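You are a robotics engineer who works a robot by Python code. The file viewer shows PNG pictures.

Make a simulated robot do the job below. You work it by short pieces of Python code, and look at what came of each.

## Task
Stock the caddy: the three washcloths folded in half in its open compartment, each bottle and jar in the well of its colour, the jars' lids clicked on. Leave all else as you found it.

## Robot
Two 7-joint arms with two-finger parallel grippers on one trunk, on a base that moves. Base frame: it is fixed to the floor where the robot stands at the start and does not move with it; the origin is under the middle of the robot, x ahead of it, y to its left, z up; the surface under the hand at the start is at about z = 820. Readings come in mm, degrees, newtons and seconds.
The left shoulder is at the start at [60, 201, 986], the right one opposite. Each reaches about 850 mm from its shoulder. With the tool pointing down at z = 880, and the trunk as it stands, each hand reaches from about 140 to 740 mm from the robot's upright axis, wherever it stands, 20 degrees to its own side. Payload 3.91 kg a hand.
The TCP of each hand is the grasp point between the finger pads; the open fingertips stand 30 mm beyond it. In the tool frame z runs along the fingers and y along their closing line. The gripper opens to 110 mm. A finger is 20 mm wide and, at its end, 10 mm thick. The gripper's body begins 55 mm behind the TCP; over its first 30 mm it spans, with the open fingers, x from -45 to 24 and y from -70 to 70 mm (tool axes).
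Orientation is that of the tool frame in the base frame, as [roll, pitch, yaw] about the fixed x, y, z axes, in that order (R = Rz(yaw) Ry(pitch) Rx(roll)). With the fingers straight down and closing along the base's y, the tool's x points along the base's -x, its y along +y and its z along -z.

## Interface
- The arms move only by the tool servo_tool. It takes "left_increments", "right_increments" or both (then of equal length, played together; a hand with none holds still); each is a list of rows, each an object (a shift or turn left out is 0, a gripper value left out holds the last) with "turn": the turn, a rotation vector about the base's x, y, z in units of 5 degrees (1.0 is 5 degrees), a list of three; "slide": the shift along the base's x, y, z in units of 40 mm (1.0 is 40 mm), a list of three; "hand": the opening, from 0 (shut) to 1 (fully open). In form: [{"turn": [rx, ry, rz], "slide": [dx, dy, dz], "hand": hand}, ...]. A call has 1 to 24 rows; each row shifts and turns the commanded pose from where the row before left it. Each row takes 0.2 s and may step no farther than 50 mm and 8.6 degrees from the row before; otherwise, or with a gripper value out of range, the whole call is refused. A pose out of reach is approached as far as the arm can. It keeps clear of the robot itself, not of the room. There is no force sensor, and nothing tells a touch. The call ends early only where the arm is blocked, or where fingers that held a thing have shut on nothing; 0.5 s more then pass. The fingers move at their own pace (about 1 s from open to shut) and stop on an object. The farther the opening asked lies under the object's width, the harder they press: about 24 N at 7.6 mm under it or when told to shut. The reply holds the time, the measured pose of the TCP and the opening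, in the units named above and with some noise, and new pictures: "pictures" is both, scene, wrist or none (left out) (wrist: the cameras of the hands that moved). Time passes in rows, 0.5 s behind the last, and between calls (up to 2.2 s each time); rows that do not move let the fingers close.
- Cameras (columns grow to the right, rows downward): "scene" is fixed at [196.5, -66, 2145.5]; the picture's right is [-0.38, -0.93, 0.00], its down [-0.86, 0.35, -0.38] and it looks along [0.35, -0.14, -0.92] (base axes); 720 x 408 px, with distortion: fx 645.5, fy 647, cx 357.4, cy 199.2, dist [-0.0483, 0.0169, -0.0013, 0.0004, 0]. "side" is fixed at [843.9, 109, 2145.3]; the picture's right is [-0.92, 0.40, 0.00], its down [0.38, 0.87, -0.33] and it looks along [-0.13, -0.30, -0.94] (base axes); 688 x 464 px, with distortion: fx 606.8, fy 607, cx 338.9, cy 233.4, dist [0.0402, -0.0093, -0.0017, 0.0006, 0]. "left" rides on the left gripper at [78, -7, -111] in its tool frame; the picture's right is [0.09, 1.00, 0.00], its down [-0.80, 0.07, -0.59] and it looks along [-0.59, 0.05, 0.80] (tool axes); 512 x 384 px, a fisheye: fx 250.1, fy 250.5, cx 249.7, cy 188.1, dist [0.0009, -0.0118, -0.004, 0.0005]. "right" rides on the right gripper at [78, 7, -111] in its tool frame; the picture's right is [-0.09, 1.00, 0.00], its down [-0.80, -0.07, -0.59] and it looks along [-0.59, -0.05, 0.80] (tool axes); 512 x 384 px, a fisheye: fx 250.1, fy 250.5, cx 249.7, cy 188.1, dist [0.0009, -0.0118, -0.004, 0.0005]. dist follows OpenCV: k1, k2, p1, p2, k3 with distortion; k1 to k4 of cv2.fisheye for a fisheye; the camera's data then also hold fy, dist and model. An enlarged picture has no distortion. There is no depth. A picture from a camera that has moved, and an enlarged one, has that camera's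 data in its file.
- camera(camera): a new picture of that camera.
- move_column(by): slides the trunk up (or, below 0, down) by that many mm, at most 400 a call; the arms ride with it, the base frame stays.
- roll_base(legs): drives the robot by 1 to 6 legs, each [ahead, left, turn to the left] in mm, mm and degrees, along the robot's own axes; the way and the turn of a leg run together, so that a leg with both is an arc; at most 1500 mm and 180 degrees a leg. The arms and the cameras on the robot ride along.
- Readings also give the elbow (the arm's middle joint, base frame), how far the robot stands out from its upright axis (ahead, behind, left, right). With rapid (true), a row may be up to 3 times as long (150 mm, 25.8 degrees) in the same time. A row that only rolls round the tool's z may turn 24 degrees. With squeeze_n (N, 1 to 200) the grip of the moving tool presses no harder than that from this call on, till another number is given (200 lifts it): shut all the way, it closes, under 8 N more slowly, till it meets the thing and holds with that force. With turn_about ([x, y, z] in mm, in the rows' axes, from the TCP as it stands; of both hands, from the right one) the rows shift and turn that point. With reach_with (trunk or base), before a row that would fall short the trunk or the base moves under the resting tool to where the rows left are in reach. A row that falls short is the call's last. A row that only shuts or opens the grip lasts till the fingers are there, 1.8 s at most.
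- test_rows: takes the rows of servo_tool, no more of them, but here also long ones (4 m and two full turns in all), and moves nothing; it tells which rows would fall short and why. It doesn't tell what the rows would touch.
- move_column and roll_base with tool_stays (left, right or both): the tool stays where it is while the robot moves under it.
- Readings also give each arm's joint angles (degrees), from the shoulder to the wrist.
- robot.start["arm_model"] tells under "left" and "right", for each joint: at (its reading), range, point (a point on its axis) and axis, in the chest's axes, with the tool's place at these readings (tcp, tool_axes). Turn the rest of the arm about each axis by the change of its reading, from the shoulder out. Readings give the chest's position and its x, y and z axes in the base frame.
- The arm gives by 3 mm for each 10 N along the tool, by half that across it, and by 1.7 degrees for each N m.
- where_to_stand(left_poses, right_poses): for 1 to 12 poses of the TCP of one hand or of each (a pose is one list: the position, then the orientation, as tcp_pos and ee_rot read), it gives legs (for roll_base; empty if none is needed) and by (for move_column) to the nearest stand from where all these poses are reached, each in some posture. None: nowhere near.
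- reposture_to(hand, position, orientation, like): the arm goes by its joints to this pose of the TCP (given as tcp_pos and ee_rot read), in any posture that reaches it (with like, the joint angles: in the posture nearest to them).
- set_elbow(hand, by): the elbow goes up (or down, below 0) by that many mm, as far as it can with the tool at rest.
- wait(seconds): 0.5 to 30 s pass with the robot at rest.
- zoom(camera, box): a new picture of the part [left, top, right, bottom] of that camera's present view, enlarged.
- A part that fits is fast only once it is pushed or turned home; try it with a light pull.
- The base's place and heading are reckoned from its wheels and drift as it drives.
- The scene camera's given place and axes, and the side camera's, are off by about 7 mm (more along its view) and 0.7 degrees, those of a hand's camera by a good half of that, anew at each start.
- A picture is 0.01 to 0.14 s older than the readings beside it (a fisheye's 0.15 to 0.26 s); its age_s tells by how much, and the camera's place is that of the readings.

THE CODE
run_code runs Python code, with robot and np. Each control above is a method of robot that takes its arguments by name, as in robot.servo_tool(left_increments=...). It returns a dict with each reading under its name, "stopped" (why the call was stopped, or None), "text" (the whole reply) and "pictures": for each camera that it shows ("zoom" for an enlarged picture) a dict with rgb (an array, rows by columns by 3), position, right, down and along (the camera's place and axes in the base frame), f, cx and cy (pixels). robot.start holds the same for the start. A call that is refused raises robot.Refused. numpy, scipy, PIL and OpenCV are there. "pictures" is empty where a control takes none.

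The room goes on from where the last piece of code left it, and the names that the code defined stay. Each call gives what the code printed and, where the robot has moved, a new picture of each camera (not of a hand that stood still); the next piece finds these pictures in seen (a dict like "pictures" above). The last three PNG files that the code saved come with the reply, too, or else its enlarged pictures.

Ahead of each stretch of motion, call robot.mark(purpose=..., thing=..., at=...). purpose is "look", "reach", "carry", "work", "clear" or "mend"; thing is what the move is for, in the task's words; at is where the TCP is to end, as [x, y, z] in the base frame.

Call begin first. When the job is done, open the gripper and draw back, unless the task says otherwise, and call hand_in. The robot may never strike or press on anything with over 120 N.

Request:
begin()

```text
The code runs in /workdir/runs/start0.
time_s: 0.0
left_tcp_pos: [477.3, -5.5, 1008.6]
left_ee_rot: [179.9, -0.1, -179.9]
left_width: 110.0
left_joint angles: [-37.6, 38.5, -7.4, 74.6, -12.7, 78.1, 35.3]
left_elbow: [226.0, 172.0, 1279.0]
right_tcp_pos: [305.3, -413.8, 1019.4]
right_ee_rot: [179.9, -0.2, 179.9]
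right_width: 110.0
right_joint angles: [18.9, -6.7, -6.0, 103.7, -19.5, 75.2, -21.0]
right_elbow: [23.0, -305.0, 1306.0]
trunk travel left (down, up): [-430.0, 160.0]
robot x, y, heading: [0.6, -1.2, 0.1]
stands out: [530.0, 290.0, 300.0, 480.0]
chest position: [1.4, -0.9, 985.7]
chest axes: [[1.0, 0.0, -0.0014], [0.0, 1.0, 0.0009], [0.0014, -0.0009, 1.0]]
at 0 s; pictures: scene, right, left, side
```

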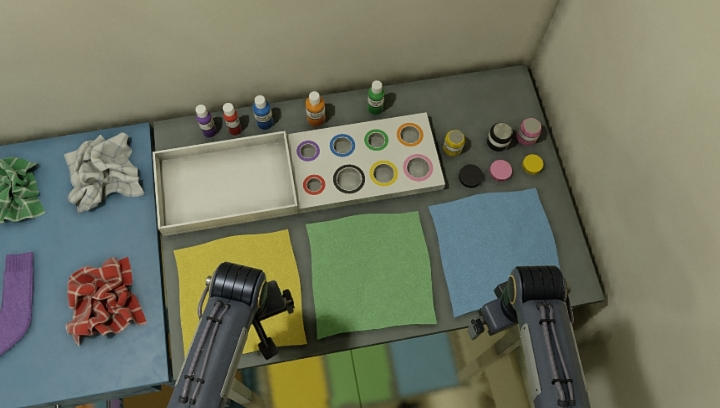

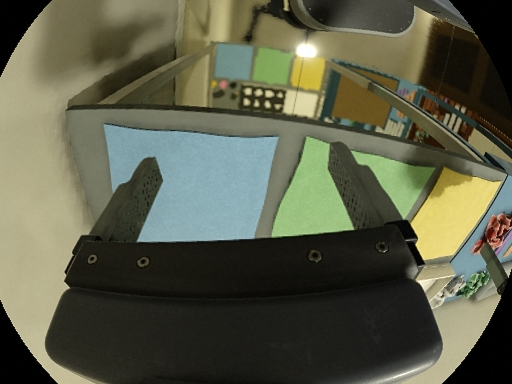

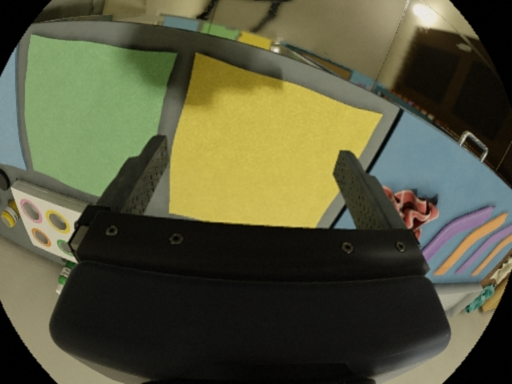

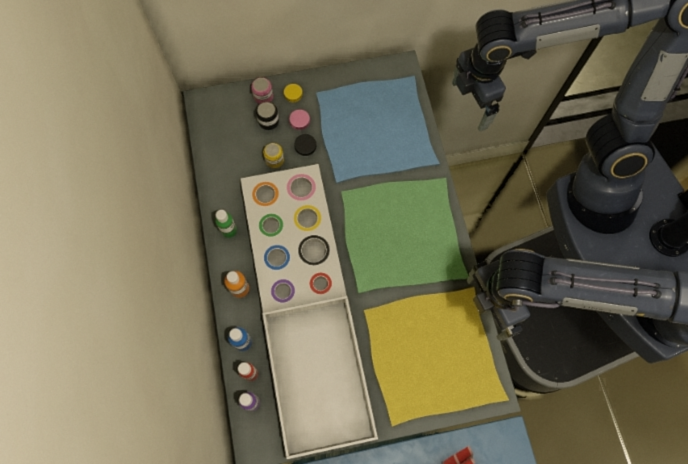

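```python
import numpy as np, cv2, json
from PIL import Image
print(robot.start.keys())
for k,v in robot.start.items():
    if k not in('pictures','text'): print(k,v)
for k,p in robot.start['pictures'].items():
    print(k,{a:(b if a!='rgb' else b.shape) for a,b in p.items()})
Z={}
def zoom(name,cam,box):
    r=robot.zoom(camera=cam,box=box); p=r['pictures']['zoom']; Z[name]=p
    Image.fromarray(p['rgb']).save(name+'.png')
    print(name,{a:(b if a!='rgb' else b.shape) for a,b in p.items()})
    return p
zoom('s_jars','scene',[425,100,565,205]);
zoom('s_wells','scene',[280,100,450,225]);
zoom('s_bott','scene',[185,70,395,150]);
```

```text
dict_keys(['stopped', 'text', 'time_s', 'left_tcp_pos', 'left_ee_rot', 'left_width', 'left_joint angles', 'left_elbow', 'right_tcp_pos', 'right_ee_rot', 'right_width', 'right_joint angles', 'right_elbow', 'trunk travel left (down, up)', 'robot x, y, heading', 'stands out', 'chest position', 'chest axes', 'pictures', 'arm_model'])
stopped None
time_s 0.0
left_tcp_pos [477.3, -5.5, 1008.6]
left_ee_rot [179.9, -0.1, -179.9]
left_width 110.0
left_joint angles [-37.6, 38.5, -7.4, 74.6, -12.7, 78.1, 35.3]
left_elbow [226.0, 172.0, 1279.0]
right_tcp_pos [305.3, -413.8, 1019.4]
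right_ee_rot [179.9, -0.2, 179.9]
right_width 110.0
right_joint angles [18.9, -6.7, -6.0, 103.7, -19.5, 75.2, -21.0]
right_elbow [23.0, -305.0, 1306.0]
trunk travel left (down, up) [-430.0, 160.0]
robot x, y, heading [0.6, -1.2, 0.1]
stands out [530.0, 290.0, 300.0, 480.0]
chest position [1.4, -0.9, 985.7]
chest axes [[1.0, 0.0, -0.0014], [0.0, 1.0, 0.0009], [0.0014, -0.0009, 1.0]]
arm_model {'left': {'at': [-37.64, 38.47, -7.39, 74.59, -12.72, 78.14, 35.3], 'range': [[-129.0, 129.0], [-84.0, 118.0], [-147.0, 147.0], [2.0, 152.0], [-164.0, 164.0], [-115.0, 115.0], [-172.0, 172.0]], 'point': [[58.8, 147.0, -151.0], [58.6, 202.3, 0.1], [108.4, 193.4, 88.0], [224.7, 172.7, 293.0], [304.5, 116.3, 272.7], [474.2, -3.5, 229.4], [474.3, -3.6, 159.4]], 'axis': [[-0.0013, 0.3438, 0.9391], [0.6111, 0.7436, -0.2714], [-0.4914, 0.0876, -0.8666], [0.5262, 0.8227, -0.2152], [-0.7996, 0.5648, 0.2039], [0.577, 0.8167, 0.0003], [-0.0016, 0.0007, 1.0]], 'slides': [False, False, False, False, False, False, False], 'tcp': [474.5, -3.7, 24.4], 'tool_axes': [[-1.0, -0.0011, -0.0016], [-0.0011, 1.0, -0.0007], [0.0016, -0.0007, -1.0]]}, 'right': {'at': [18.87, -6.67, -5.96, 103.67, -19.5, 75.19, -20.95], 'range': [[-129.0, 129.0], [-84.0, 118.0], [-147.0, 147.0], [2.0, 152.0], [-164.0, 164.0], [-115.0, 115.0], [-172.0, 172.0]], 'point': [[58.8, -145.4, -150.7], [58.6, -200.5, 0.5], [47.3, -231.4, 96.4], [21.0, -303.4, 320.3], [111.1, -338.1, 294.7], [302.5, -411.9, 240.5], [302.4, -411.9, 170.5]], 'axis': [[0.0013, 0.342, -0.9397], [0.3229, 0.8892, 0.3241], [-0.1113, -0.3044, 0.946], [0.4187, 0.8489, 0.3224], [0.902, -0.3478, -0.2557], [0.3597, 0.9331, -0.0002], [-0.0001, -0.0002, -1.0]], 'slides': [False, False, False, False, False, False, False], 'tcp': [302.4, -411.9, 35.5], 'tool_axes': [[-1.0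, 0.0022, 0.0001], [0.0022, 1.0, -0.0002], [-0.0001, -0.0002, -1.0]]}}
scene {'position': array([ 196.5,  -66. , 2145.5]), 'right': array([-0.3764, -0.9265,  0.    ]), 'down': array([-0.8562,  0.3478, -0.3821]), 'along': array([ 0.354 , -0.1438, -0.9241]), 'f': 645.5, 'cx': 357.4, 'cy': 199.2, 'fy': 647.0, 'dist': array([-0.0483,  0.0169, -0.0013,  0.0004,  0.    ]), 'model': 'radial', 'age_s': 0.039, 'rgb': (408, 720, 3)}
right {'position': array([ 226.7, -406.8, 1131.2]), 'right': array([0.0902, 0.9959, 0.0016]), 'down': array([ 0.803 , -0.0736,  0.5914]), 'along': array([ 0.5891, -0.0521, -0.8064]), 'f': 250.1, 'cx': 249.7, 'cy': 188.1, 'fy': 250.5, 'dist': array([ 0.0009, -0.0118, -0.004 ,  0.0005]), 'model': 'fisheye', 'age_s': 0.169, 'rgb': (384, 512, 3)}
left {'position': array([ 399.5,  -12.3, 1119.8]), 'right': array([-0.0892,  0.996 ,  0.0015]), 'down': array([0.8021, 0.0709, 0.593 ]), 'along': array([ 0.5906,  0.0541, -0.8052]), 'f': 250.1, 'cx': 249.7, 'cy': 188.1, 'fy': 250.5, 'dist': array([ 0.0009, -0.0118, -0.004 ,  0.0005]), 'model': 'fisheye', 'age_s': 0.162, 'rgb': (384, 512, 3)}
side {'position': array([ 843.9,  109. , 2145.3]), 'right': array([-0.9164,  0.4002,  0.    ]), 'down': array([ 0.3781,  0.8658, -0.3279]), 'along': array([-0.1312, -0.3005, -0.9447]), 'f': 606.8, 'cx': 338.9, 'cy': 233.4, 'fy': 607.0, 'dist': array([ 0.0402, -0.0093, -0.0017,  0.0006,  0.    ]), 'model': 'radial', 'age_s': 0.05, 'rgb': (464, 688, 3)}
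s_jars {'position': array([ 196.5,  -66. , 2145.5]), 'right': array([-0.3764, -0.9265,  0.    ]), 'down': array([-0.8562,  0.3478, -0.3821]), 'along': array([ 0.354 , -0.1438, -0.9241]), 'f': 2523.0, 'cx': -180.2, 'cy': 388.4, 'age_s': 0.039, 'rgb': (411, 720, 3)}
s_wells {'position': array([ 196.5,  -66. , 2145.5]), 'right': array([-0.3764, -0.9265,  0.    ]), 'down': array([-0.8562,  0.3478, -0.3821]), 'along': array([ 0.354 , -0.1438, -0.9241]), 'f': 2127.1, 'cx': 334.9, 'cy': 326.3, 'age_s': 0.039, 'rgb': (411, 720, 3)}
s_bott {'position': array([ 196.5,  -66. , 2145.5]), 'right': array([-0.3764, -0.9265,  0.    ]), 'down': array([-0.8562,  0.3478, -0.3821]), 'along': array([ 0.354 , -0.1438, -0.9241]), 'f': 2203.2, 'cx': 591.2, 'cy': 510.3, 'age_s': 0.039, 'rgb': (411, 720, 3)}
at 0 s; pictures: s_jars.png, s_wells.png, s_bott.png
```

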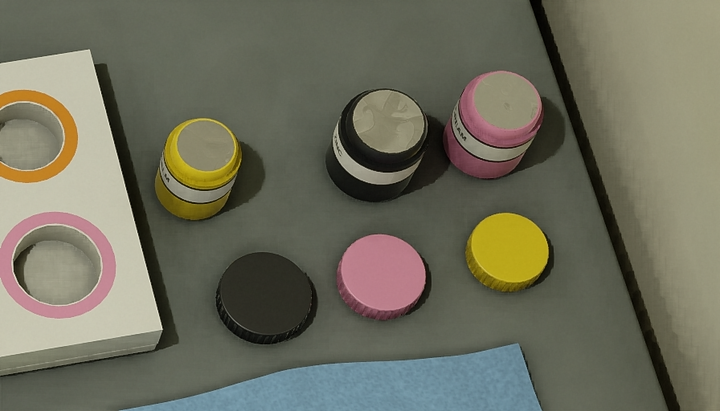

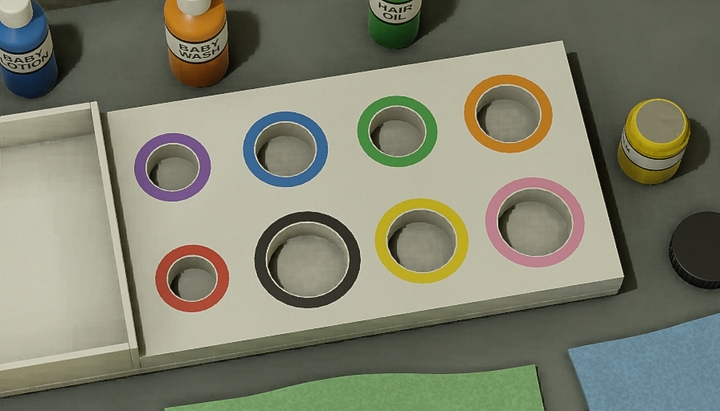

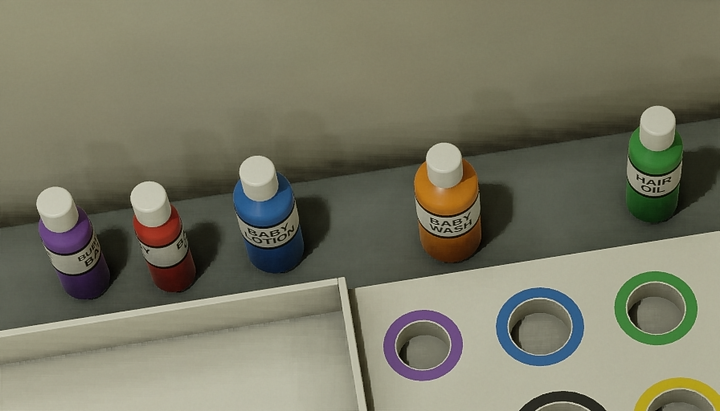

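```python
zoom('d_jars','side',[230,65,345,180]);
zoom('d_wells','side',[225,155,365,320]);
zoom('d_bott','side',[185,195,305,425]);
```

```text
d_jars {'position': array([ 843.9,  109. , 2145.3]), 'right': array([-0.9164,  0.4002,  0.    ]), 'down': array([ 0.3781,  0.8658, -0.3279]), 'along': array([-0.1312, -0.3005, -0.9447]), 'f': 2433.1, 'cx': 549.7, 'cy': 672.1, 'age_s': 0.05, 'rgb': (459, 688, 3)}
d_wells {'position': array([ 843.9,  109. , 2145.3]), 'right': array([-0.9164,  0.4002,  0.    ]), 'down': array([ 0.3781,  0.8658, -0.3279]), 'along': array([-0.1312, -0.3005, -0.9447]), 'f': 1687.8, 'cx': 465.9, 'cy': 217.7, 'age_s': 0.05, 'rgb': (459, 688, 3)}
d_bott {'position': array([ 843.9,  109. , 2145.3]), 'right': array([-0.9164,  0.4002,  0.    ]), 'down': array([ 0.3781,  0.8658, -0.3279]), 'along': array([-0.1312, -0.3005, -0.9447]), 'f': 1213.2, 'cx': 531.2, 'cy': 76.6, 'age_s': 0.05, 'rgb': (459, 688, 3)}
at 0 s; pictures: d_jars.png, d_wells.png, d_bott.png
```

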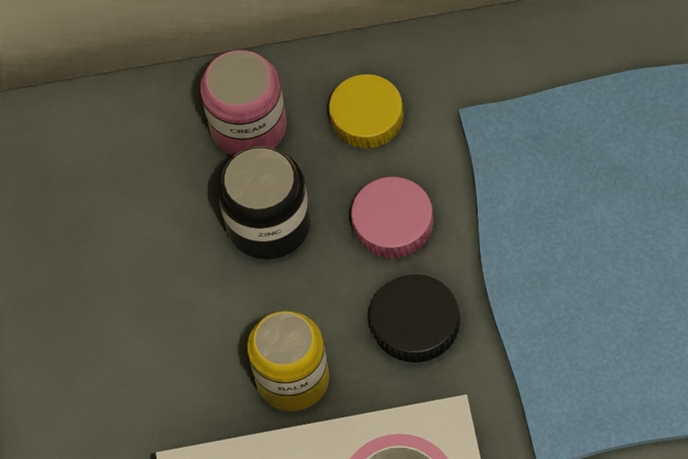

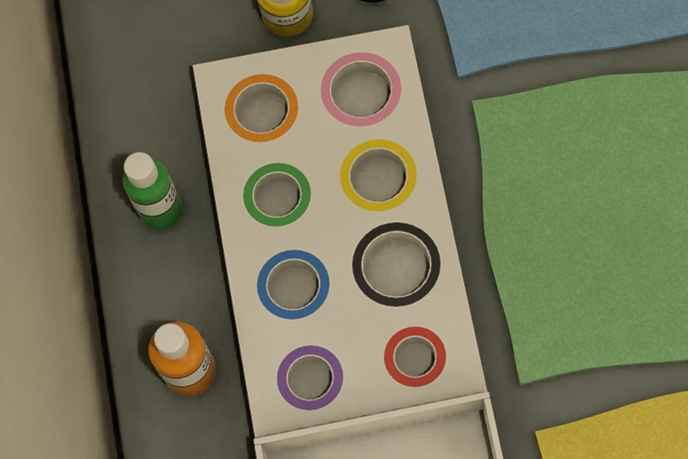

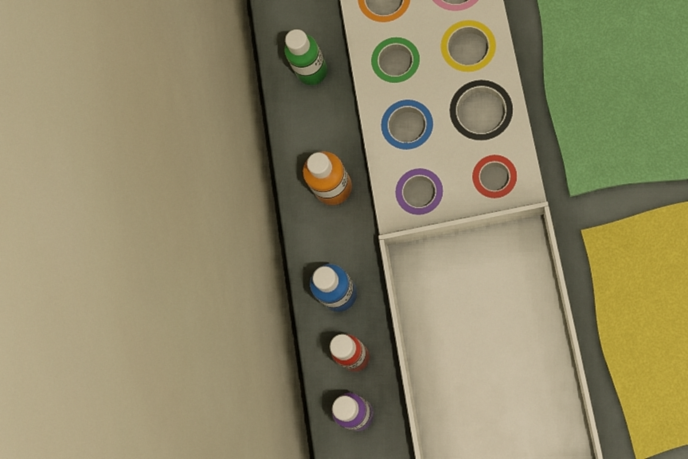

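```python
zoom('s_comp','scene',[140,115,315,245]);
zoom('d_comp','side',[245,285,400,464]);
zoom('s_cloths','scene',[160,170,580,380]);
```

```text
s_comp {'position': array([ 196.5,  -66. , 2145.5]), 'right': array([-0.3764, -0.9265,  0.    ]), 'down': array([-0.8562,  0.3478, -0.3821]), 'along': array([ 0.354 , -0.1438, -0.9241]), 'f': 2035.5, 'cx': 771.6, 'cy': 266.1, 'age_s': 0.039, 'rgb': (411, 720, 3)}
d_comp {'position': array([ 843.9,  109. , 2145.3]), 'right': array([-0.9164,  0.4002,  0.    ]), 'down': array([ 0.3781,  0.8658, -0.3279]), 'along': array([-0.1312, -0.3005, -0.9447]), 'f': 1562.7, 'cx': 386.1, 'cy': -132.8, 'age_s': 0.05, 'rgb': (459, 688, 3)}
s_cloths {'position': array([ 196.5,  -66. , 2145.5]), 'right': array([-0.3764, -0.9265,  0.    ]), 'down': array([-0.8562,  0.3478, -0.3821]), 'along': array([ 0.354 , -0.1438, -0.9241]), 'f': 1096.4, 'cx': 338.3, 'cy': 75.6, 'age_s': 0.039, 'rgb': (411, 720, 3)}
at 0 s; pictures: s_comp.png, d_comp.png, s_cloths.png
```

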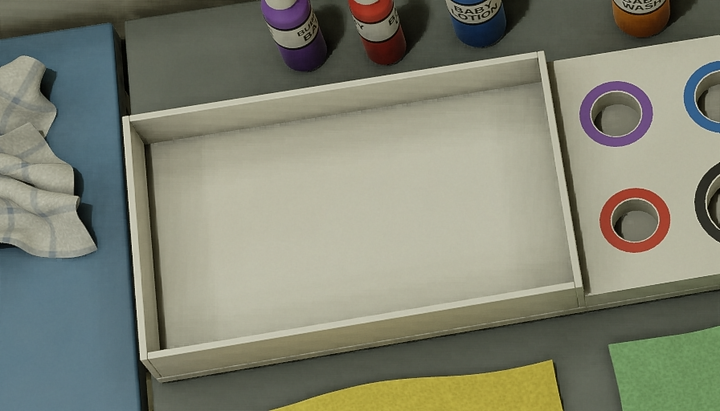

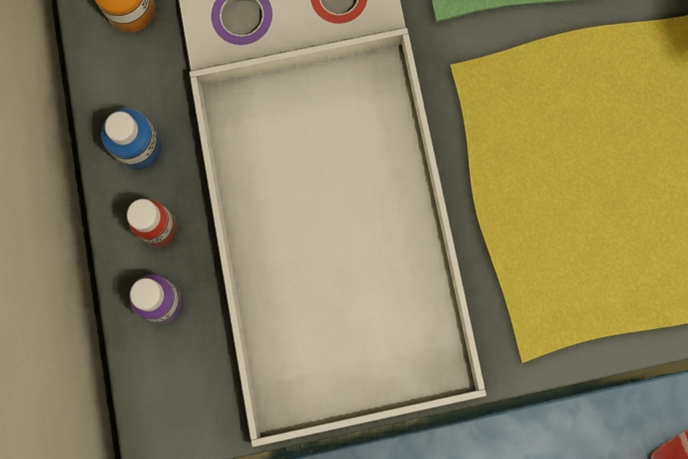

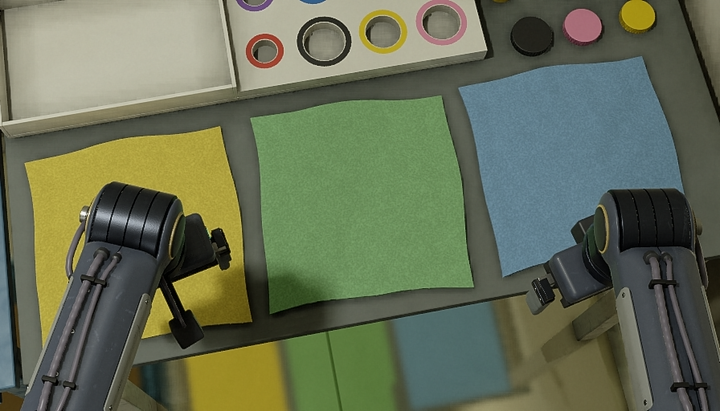

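```python
from scipy.spatial.transform import Rotation as Rot
from scipy.optimize import least_squares
np.set_printoptions(precision=1,suppress=True,linewidth=160)
def axes(p):
    M=np.array([p['right'],p['down'],p['along']],float).T
    U,S,Vt=np.linalg.svd(M); return U@Vt
def normpt(p,uv):
    uv=np.asarray(uv,float).reshape(-1,1,2)
    K=np.array([[p['f'],0,p['cx']],[0,p.get('fy',p['f']),p['cy']],[0,0,1]])
    m=p.get('model')
    if m=='fisheye':
        n=cv2.fisheye.undistortPoints(uv,K,np.array(p['dist'],float))
    elif m=='radial':
        n=cv2.undistortPoints(uv,K,np.array(p['dist'],float))
    else:
        n=cv2.undistortPoints(uv,K,None)
    return n.reshape(-1,2)
def rays(p,uv):
    n=normpt(p,uv); d=np.c_[n,np.ones(len(n))]@axes(p).T
    return np.array(p['position'],float), d/np.linalg.norm(d,axis=1)[:,None]
def onz(p,uv,z):
    o,d=rays(p,uv); r=o+d*((z-o[2])/d[:,2])[:,None]
    return r[0] if np.ndim(uv)==1 else r
def proj(p,X):
    X=np.asarray(X,float); one=X.ndim==1; X=X.reshape(-1,3)
    c=(X-p['position'])@axes(p)
    K=np.array([[p['f'],0,p['cx']],[0,p.get('fy',p['f']),p['cy']],[0,0,1]])
    m=p.get('model')
    if m=='fisheye':
        uv,_=cv2.fisheye.projectPoints(c.reshape(-1,1,3),np.zeros(3),np.zeros(3),K,np.array(p['dist'],float))
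    else:
        uv,_=cv2.projectPoints(c.reshape(-1,1,3),np.zeros(3),np.zeros(3),K,np.array(p['dist'],float) if m=='radial' else None)
    uv=uv.reshape(-1,2); return uv[0] if one else uv
def tri(*obs):
    A=np.zeros((3,3));b=np.zeros(3);L=[]
    for p,uv in obs:
        o,d=rays(p,uv);d=d[0];M=np.eye(3)-np.outer(d,d);A+=M;b+=M@o;L.append((o,M))
    X=np.linalg.solve(A,b)
    return X,[round(float(np.linalg.norm(M@(X-o))),1) for o,M in L]
S0=robot.start['pictures']['scene'];D0=robot.start['pictures']['side'];L0=robot.start['pictures']['left'];R0=robot.start['pictures']['right']
pairs={
'purple':(('s_wells',(172.5,167)),('d_wells',(310,377.5))),
'blue':(('s_wells',(285.5,149)),('d_wells',(293,284.5))),
'green':(('s_wells',(397,131)),('d_wells',(277,194.5))),
'orange':(('s_wells',(508,113.5)),('d_wells',(261.5,107.5))),
'red':(('s_wells',(192,278)),('d_wells',(415,356.5))),
'black':(('s_wells',(307.5,259.5)),('d_wells',(396.5,264))),
'yellow':(('s_wells',(421.5,240.5)),('d_wells',(378.5,175))),
'pink':(('s_wells',(534.5,222)),('d_wells',(361,89.5))),
'cad_FR':(('s_wells',(562.5,41)),('d_wells',(193.5,65.5))),
'cad_NR':(('s_wells',(623,276)),('d_wells',(408.5,26))),
'comp_FL':(('s_comp',(122.5,117)),('d_comp',(251,445))),
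'comp_NL':(('s_comp',(141,360)),('d_comp',(485,395.5))),
'comp_FR':(('s_comp',(544,51.5)),('d_comp',(189.5,71.5))),
'comp_NR':(('s_comp',(582,287)),('d_comp',(407.5,29))),
'lidY':(('s_jars',(507.5,248)),('d_jars',(366,106))),
'lidP':(('s_jars',(382,272)),('d_jars',(392,212))),
'lidK':(('s_jars',(265,293)),('d_jars',(414,313))),
'jarY':(('s_jars',(205,146.5)),('d_jars',(284,338))),
'jarK':(('s_jars',(388,121)),('d_jars',(258.5,179))),
'jarP':(('s_jars',(505,99)),('d_jars',(240,78))),
'bPurple':(('s_bott',(54,200)),('d_comp',(146,294))),
'bRed':(('s_bott',(148,194)),('d_comp',(143,214))),
'bBlue':(('s_bott',(257,168)),('d_comp',(120,126))),
'bOrange':(('s_bott',(443,155)),('d_wells',(170,338))),
'bGreen':(('s_bott',(658,118)),('d_wells',(139,166))),
'cY_FL':(('s_cloths',(24,163)),('d_comp',(523,362.5))),
'cY_FR':(('s_cloths',(220,126.5)),('d_comp',(450.5,65))),
'cG_FL':(('s_cloths',(250,117.5)),('d_wells',(520.5,383.5))),
'cG_FR':(('s_cloths',(442,96)),('d_wells',(472,100.5))),
'cB_FL':(('s_cloths',(458,87)),('d_wells',(458.5,76.5))),
'cB_FR':(('s_jars',(519,344)),('d_jars',(459,109))),
}
T={}
for k,((a,u),(b,v)) in pairs.items():
    X,e=tri((Z[a],u),(Z[b],v));T[k]=X;print(k,X,e)
```

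```text
purple [ 827.9 -212.9  886.4] [7.8, 7.8]
blue [ 812.4 -287.1  886.1] [7.8, 7.8]
green [ 796.6 -360.8  887.3] [7.9, 7.9]
orange [ 780.7 -434.7  887.9] [8.1, 8.1]
red [ 748.  -196.4  885.8] [7.6, 7.6]
black [ 732.2 -270.6  885.8] [7.6, 7.6]
yellow [ 716.6 -344.4  886.5] [7.6, 7.6]
pink [ 701.2 -418.3  886.4] [7.7, 7.7]
cad_FR [ 818.  -491.5  887.4] [8.0, 8.0]
cad_NR [ 644.1 -455.1  886.8] [7.4, 7.4]
comp_FL [943.6 100.3 902.8] [9.1, 9.1]
comp_NL [769.2 137.2 899.1] [7.8, 7.8]
comp_FR [ 883.7 -181.9  902.7] [8.2, 8.2]
comp_NR [ 709.  -145.2  900.8] [7.1, 7.1]
lidY [ 622.3 -662.1  870.9] [8.7, 8.7]
lidP [ 635.4 -589.8  870.5] [8.2, 8.2]
lidK [ 648.8 -523.9  869. ] [8.1, 8.1]
jarY [ 727.9 -518.5  908.5] [8.3, 8.3]
jarK [ 704.1 -619.5  908.5] [8.1, 8.1]
jarP [ 690.1 -684.   913. ] [7.9, 7.9]
bPurple [971.1 -27.8 959.4] [7.4, 7.4]
bRed [952.7 -82.8 960.4] [7.1, 7.1]
bBlue [ 945.6 -151.3  959.7] [7.1, 7.1]
bOrange [ 910.9 -262.   960. ] [7.2, 7.2]
bGreen [ 886. -397.  959.] [7.0, 7.0]
cY_FL [729.2 127.7 859.1] [8.1, 8.1]
cY_FR [ 683.9 -111.1  858.7] [7.6, 7.6]
cG_FL [ 679.5 -149.5  862.6] [7.5, 7.5]
cG_FR [ 617.7 -384.7  857.6] [7.7, 7.7]
cB_FL [ 620.  -407.5  861.4] [7.6, 7.6]
cB_FR [ 570.  -643.5  862.2] [8.2, 8.2]
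at 0 s; pictures: none, as the robot has not moved
```

```python
zoom('d_robot','side',[420,0,688,464]);
zoom('s_front','scene',[140,260,660,408]);
zoom('r_full','right',[40,0,512,260]);
```

```text
d_robot {'position': array([ 843.9,  109. , 2145.3]), 'right': array([-0.9,  0.4,  0. ]), 'down': array([ 0.4,  0.9, -0.3]), 'along': array([-0.1, -0.3, -0.9]), 'f': 603.9, 'cx': 341.6, 'cy': 230.2, 'age_s': 0.05, 'rgb': (459, 688, 3)}
s_front {'position': array([ 196.5,  -66. , 2145.5]), 'right': array([-0.4, -0.9,  0. ]), 'down': array([-0.9,  0.3, -0.4]), 'along': array([ 0.4, -0.1, -0.9]), 'f': 882.1, 'cx': 300.4, 'cy': 118.3, 'age_s': 0.039, 'rgb': (411, 720, 3)}
r_full {'position': array([ 226.7, -406.8, 1131.2]), 'right': array([0.1, 1. , 0. ]), 'down': array([ 0.8, -0.1,  0.6]), 'along': array([ 0.6, -0.1, -0.8]), 'f': 119.4, 'cx': 255.8, 'cy': 255.8, 'age_s': 0.169, 'rgb': (512, 512, 3)}
at 0 s; pictures: d_robot.png, s_front.png, r_full.png
```

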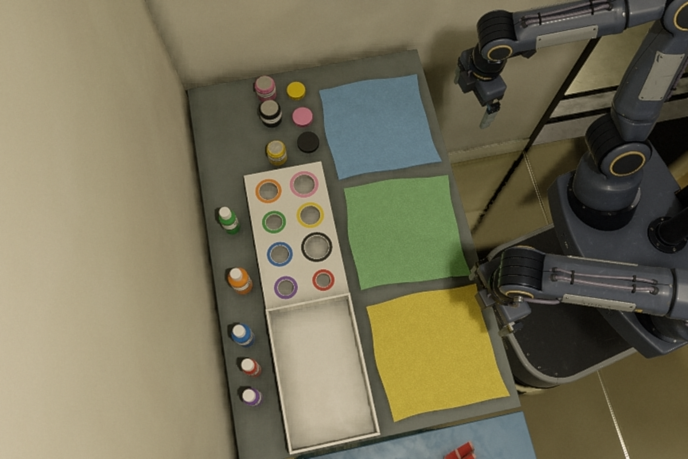

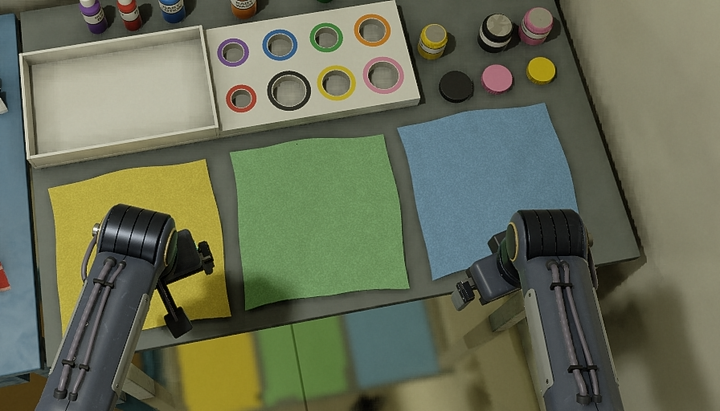

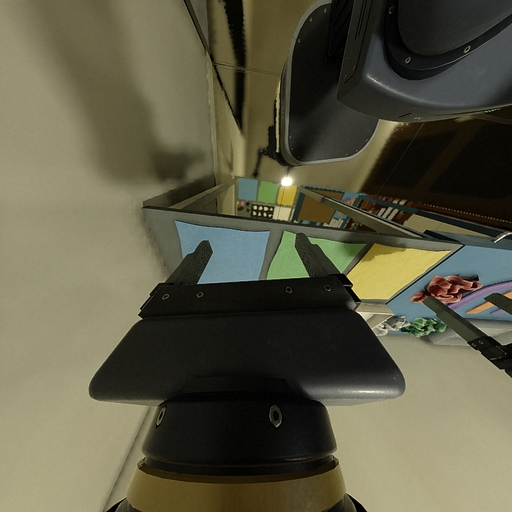

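```python
def up(p,name,box=None,s=3):
    im=Image.fromarray(p['rgb'])
    if box: im=im.crop(box)
    im=im.resize((im.width*s,im.height*s),Image.BICUBIC); im.save(name+'.png')
zoom('d_rhand','side',[440,20,560,140]);
up(L0,'L0',s=3); up(R0,'R0',s=3)
```

```text
d_rhand {'position': array([ 843.9,  109. , 2145.3]), 'right': array([-0.9,  0.4,  0. ]), 'down': array([ 0.4,  0.9, -0.3]), 'along': array([-0.1, -0.3, -0.9]), 'f': 2336.0, 'cx': -271.7, 'cy': 814.9, 'age_s': 0.05, 'rgb': (459, 688, 3)}
at 0 s; pictures: d_rhand.png, L0.png, R0.png
```

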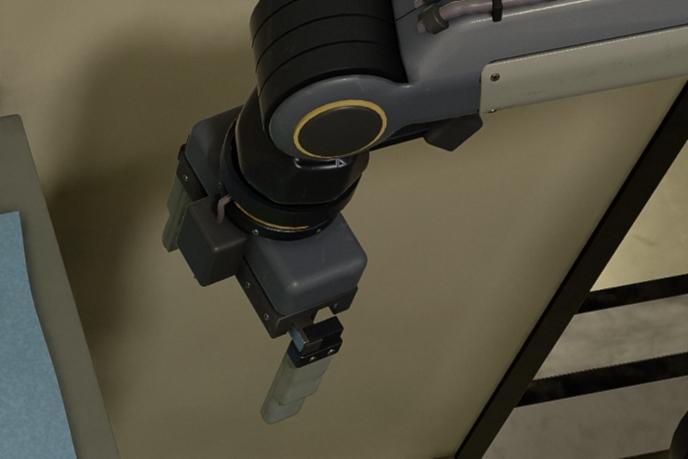

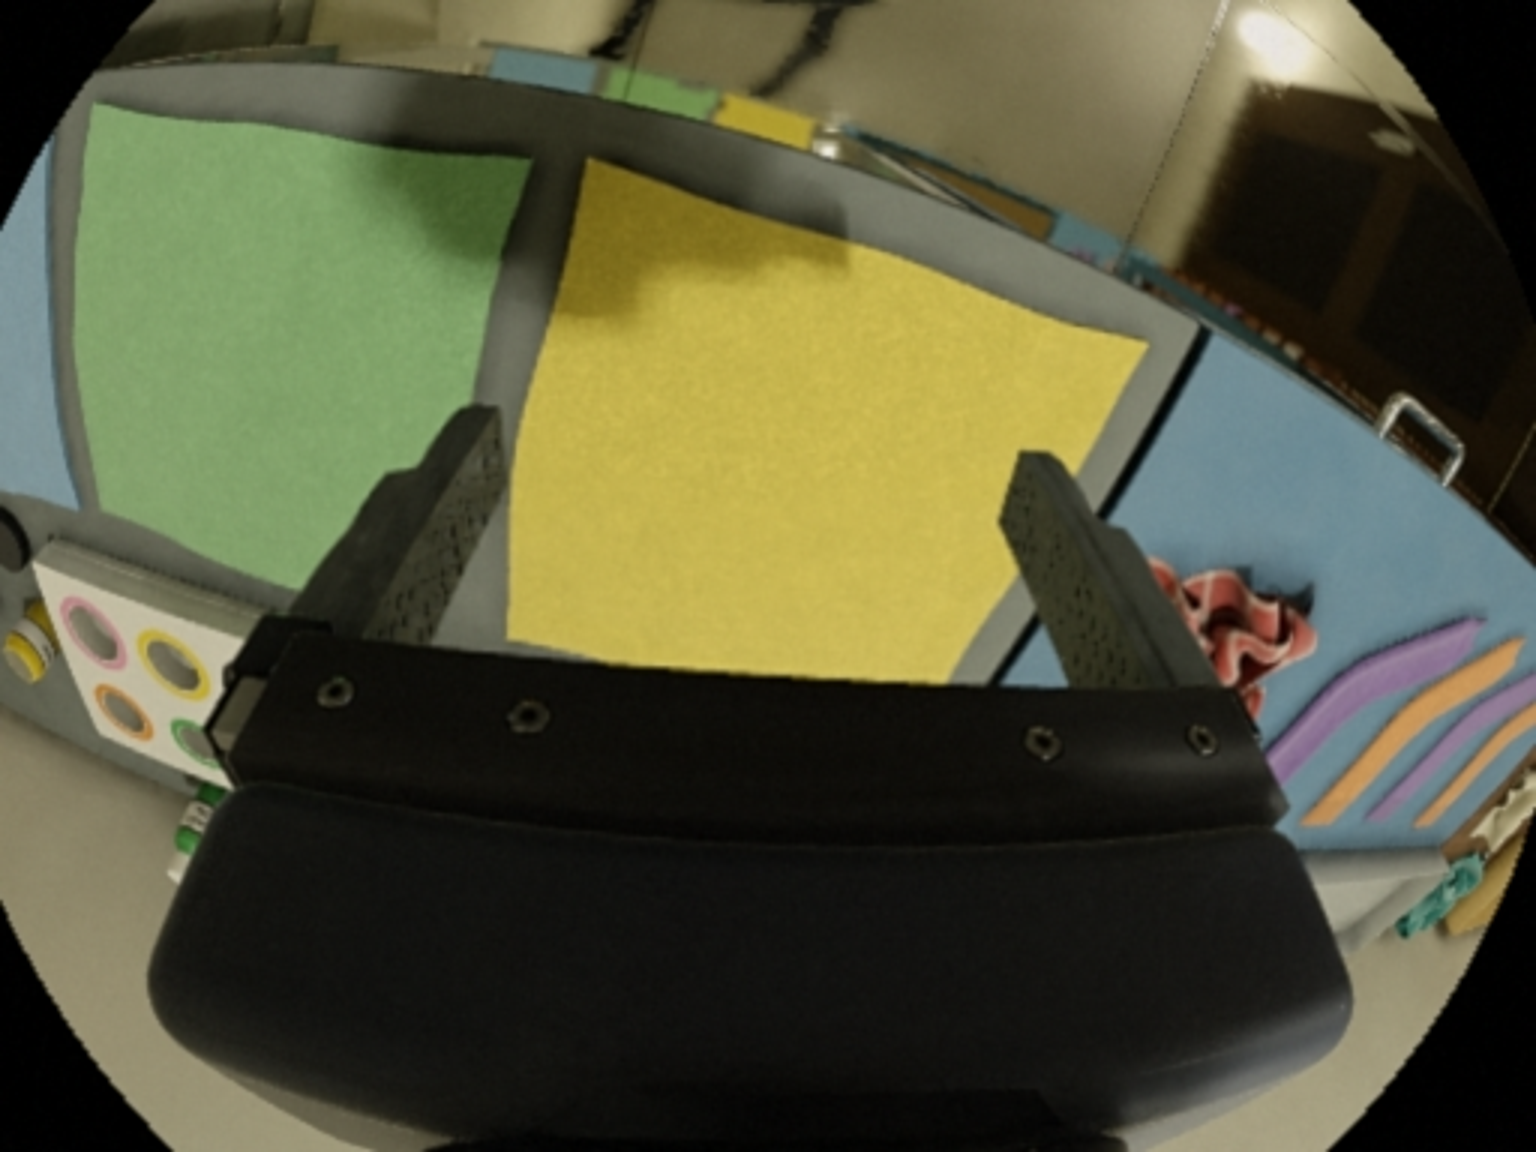

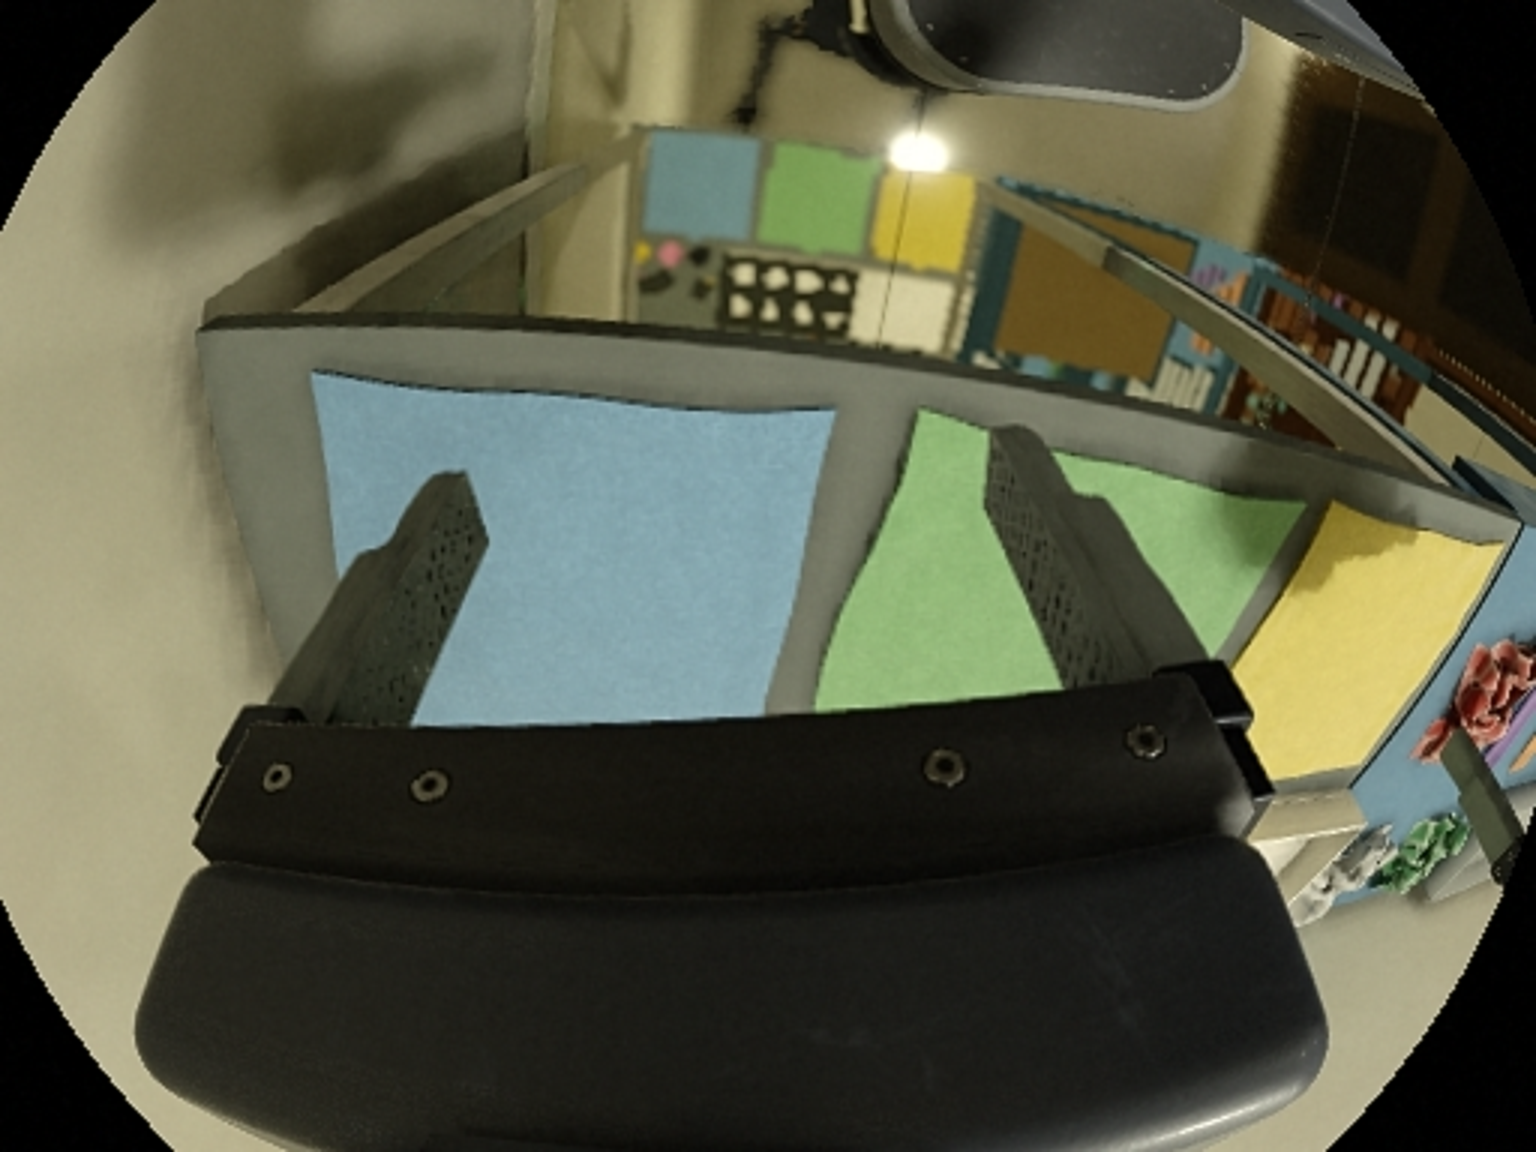

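```python
from PIL import ImageDraw
def zm(cam,uv,h=14):
    r=robot.zoom(camera=cam,box=[int(round(uv[0]-h)),int(round(uv[1]-h)),int(round(uv[0]+h)),int(round(uv[1]+h))]); return r['pictures']['zoom']
cor={
'scene':{'cY_FL':(174,250),'cY_FR':(288,229),'cY_NR':(307,344),'cG_FL':(306,224),'cG_FR':(418,211),'cG_NL':(317,339),'cG_NR':(437,323),'cB_FL':(428,206),'cB_FR':(536,188),'cB_NL':(454,317)},
'side':{'cY_FL':(392,426),'cY_FR':(364,309),'cY_NL':(508,401),'cG_FL':(358,293),'cG_FR':(341,191),'cG_NR':(446,177),'cG_NL':(468,278),'cB_FL':(336,182),'cB_FR':(316,92),'cB_NR':(414,76),'cB_NL':(440,164)},
'left':{'cG_NR':(31,34),'cG_NL':(177,53),'cY_NR':(196,52),'cY_NL':(383,114),'cY_FR':(169,213),'cG_FR':(33,170),'cB_FL':(26,170)},
'right':{'cB_NR':(104,124),'cB_NL':(279,136),'cG_NR':(306,136),'cG_NL':(435,168),'cY_NR':(444,167),'cY_NL':(501,181)}}
def cmask(rgb,c):
    a=cv2.GaussianBlur(rgb,(0,0),1.2).astype(float); R,G,B=a[...,0],a[...,1],a[...,2]; s=R+G+B+1
    if c=='Y': return ((R+G)/2-B)/s>0.16
    if c=='G': return (G-(R+B)/2)/s>0.085
    if c=='B': return (B-R)/s>0.06
from scipy import ndimage as ndi
CZ={}
tiles=[]
for cam,d in cor.items():
    for k,uv in d.items():
        p=zm(cam,uv,10); CZ[cam,k]=p
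        print(cam,k,p['rgb'].shape,p['f'],end=' | ')
```

```text
scene cY_FL (411, 720, 3) 9910.6 | scene cY_FR (411, 720, 3) 9910.6 | scene cY_NR (411, 720, 3) 9910.6 | scene cG_FL (411, 720, 3) 9910.6 | scene cG_FR (411, 720, 3) 9910.6 | scene cG_NL (411, 720, 3) 9910.6 | scene cG_NR (411, 720, 3) 9910.6 | scene cB_FL (411, 720, 3) 9910.6 | scene cB_FR (411, 720, 3) 9910.6 | scene cB_NL (411, 720, 3) 9910.6 | side cY_FL (459, 688, 3) 9597.2 | side cY_FR (459, 688, 3) 9597.2 | side cY_NL (459, 688, 3) 9597.2 | side cG_FL (459, 688, 3) 9597.2 | side cG_FR (459, 688, 3) 9597.2 | side cG_NR (459, 688, 3) 9597.2 | side cG_NL (459, 688, 3) 9597.2 | side cB_FL (459, 688, 3) 9597.2 | side cB_FR (459, 688, 3) 9597.2 | side cB_NR (459, 688, 3) 9597.2 | side cB_NL (459, 688, 3) 9597.2 | left cG_NR (512, 512, 3) 427.3 | left cG_NL (512, 512, 3) 1910.0 | left cY_NR (512, 512, 3) 1910.0 | left cY_NL (512, 512, 3) 1910.0 | left cY_FR (512, 512, 3) 1910.0 | left cG_FR (512, 512, 3) 1910.0 | left cB_FL (512, 512, 3) 1910.0 | right cB_NR (512, 512, 3) 1910.0 | right cB_NL (512, 512, 3) 1910.0 | right cG_NR (512, 512, 3) 1910.0 | right cG_NL (512, 512, 3) 1910.0 | right cY_NR (512, 512, 3) 1910.0 | right cY_NL (512, 512, 3) 1550.7 |
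at 0 s; pictures: 046_zoom.png, 047_zoom.png, 048_zoom.png
```

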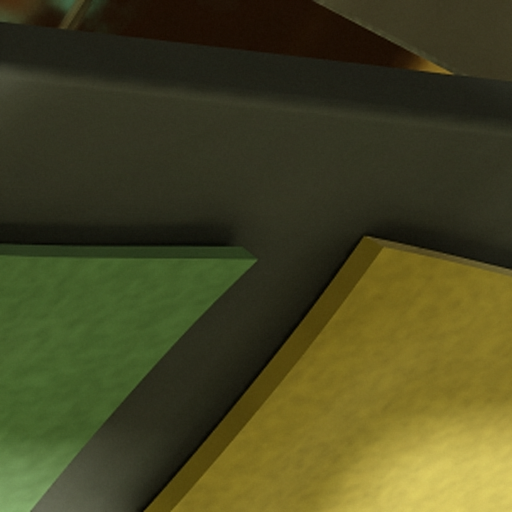

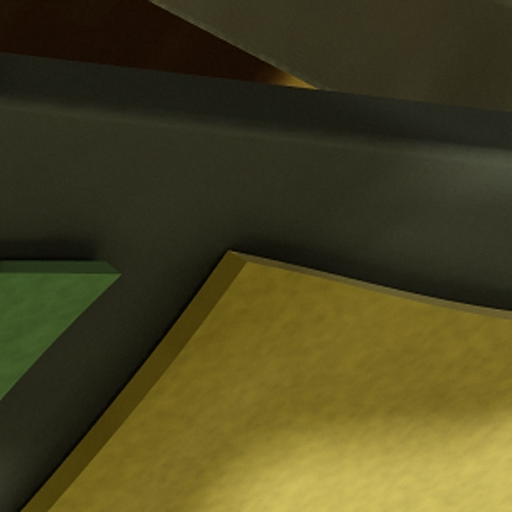

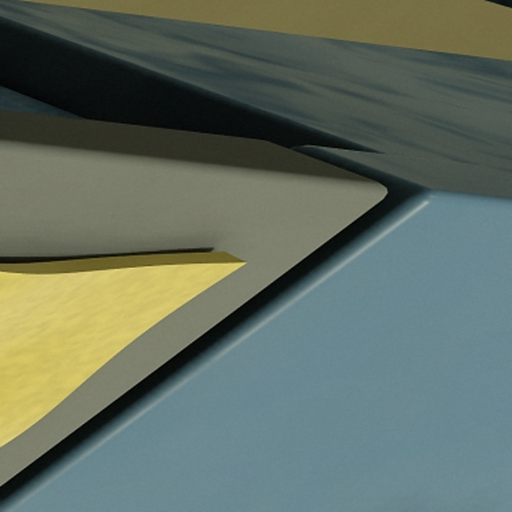

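```python
def tile(items,name,half=100,s=1.5,cols=4):
    # items: (label,p,center uv or None)
    W=int(2*half*s); rows=(len(items)+cols-1)//cols
    M=Image.new('RGB',(cols*W,rows*W)); org=[]
    for i,(lab,p,c) in enumerate(items):
        h,w=p['rgb'].shape[:2]
        if c is None: c=(w//2,h//2)
        c=(int(round(c[0])),int(round(c[1])))
        im=Image.fromarray(p['rgb']).crop((c[0]-half,c[1]-half,c[0]+half,c[1]+half)).resize((W,W),Image.BICUBIC)
        d=ImageDraw.Draw(im); d.text((4,4),lab,fill=(255,255,255)); d.rectangle([0,0,W-1,W-1],outline=(0,0,0))
        ox,oy=(i%cols)*W,(i//cols)*W; M.paste(im,(ox,oy)); org.append((ox,oy,c[0]-half,c[1]-half,s))
    M.save(name+'.png'); return org
def untile(o,uv): return np.array([o[2]+(uv[0]-o[0]+.5)/o[4]-.5,o[3]+(uv[1]-o[1]+.5)/o[4]-.5])
TO={}
for nm,cams in (('tA',['scene']),('tB',['side']),('tC',['left','right'])):
    keys=[k for k in CZ if k[0] in cams]
    org=tile([(k[0]+' '+k[1],CZ[k],None) for k in keys],nm,half=64 if nm!='tC' else 64,s=2)
    TO.update(dict(zip(keys,org))); print(keys)
```

```text
[('scene', 'cY_FL'), ('scene', 'cY_FR'), ('scene', 'cY_NR'), ('scene', 'cG_FL'), ('scene', 'cG_FR'), ('scene', 'cG_NL'), ('scene', 'cG_NR'), ('scene', 'cB_FL'), ('scene', 'cB_FR'), ('scene', 'cB_NL')]
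[('side', 'cY_FL'), ('side', 'cY_FR'), ('side', 'cY_NL'), ('side', 'cG_FL'), ('side', 'cG_FR'), ('side', 'cG_NR'), ('side', 'cG_NL'), ('side', 'cB_FL'), ('side', 'cB_FR'), ('side', 'cB_NR'), ('side', 'cB_NL')]
[('left', 'cG_NR'), ('left', 'cG_NL'), ('left', 'cY_NR'), ('left', 'cY_NL'), ('left', 'cY_FR'), ('left', 'cG_FR'), ('left', 'cB_FL'), ('right', 'cB_NR'), ('right', 'cB_NL'), ('right', 'cG_NR'), ('right', 'cG_NL'), ('right', 'cY_NR'), ('right', 'cY_NL')]
at 0 s; pictures: tA.png, tB.png, tC.png
```

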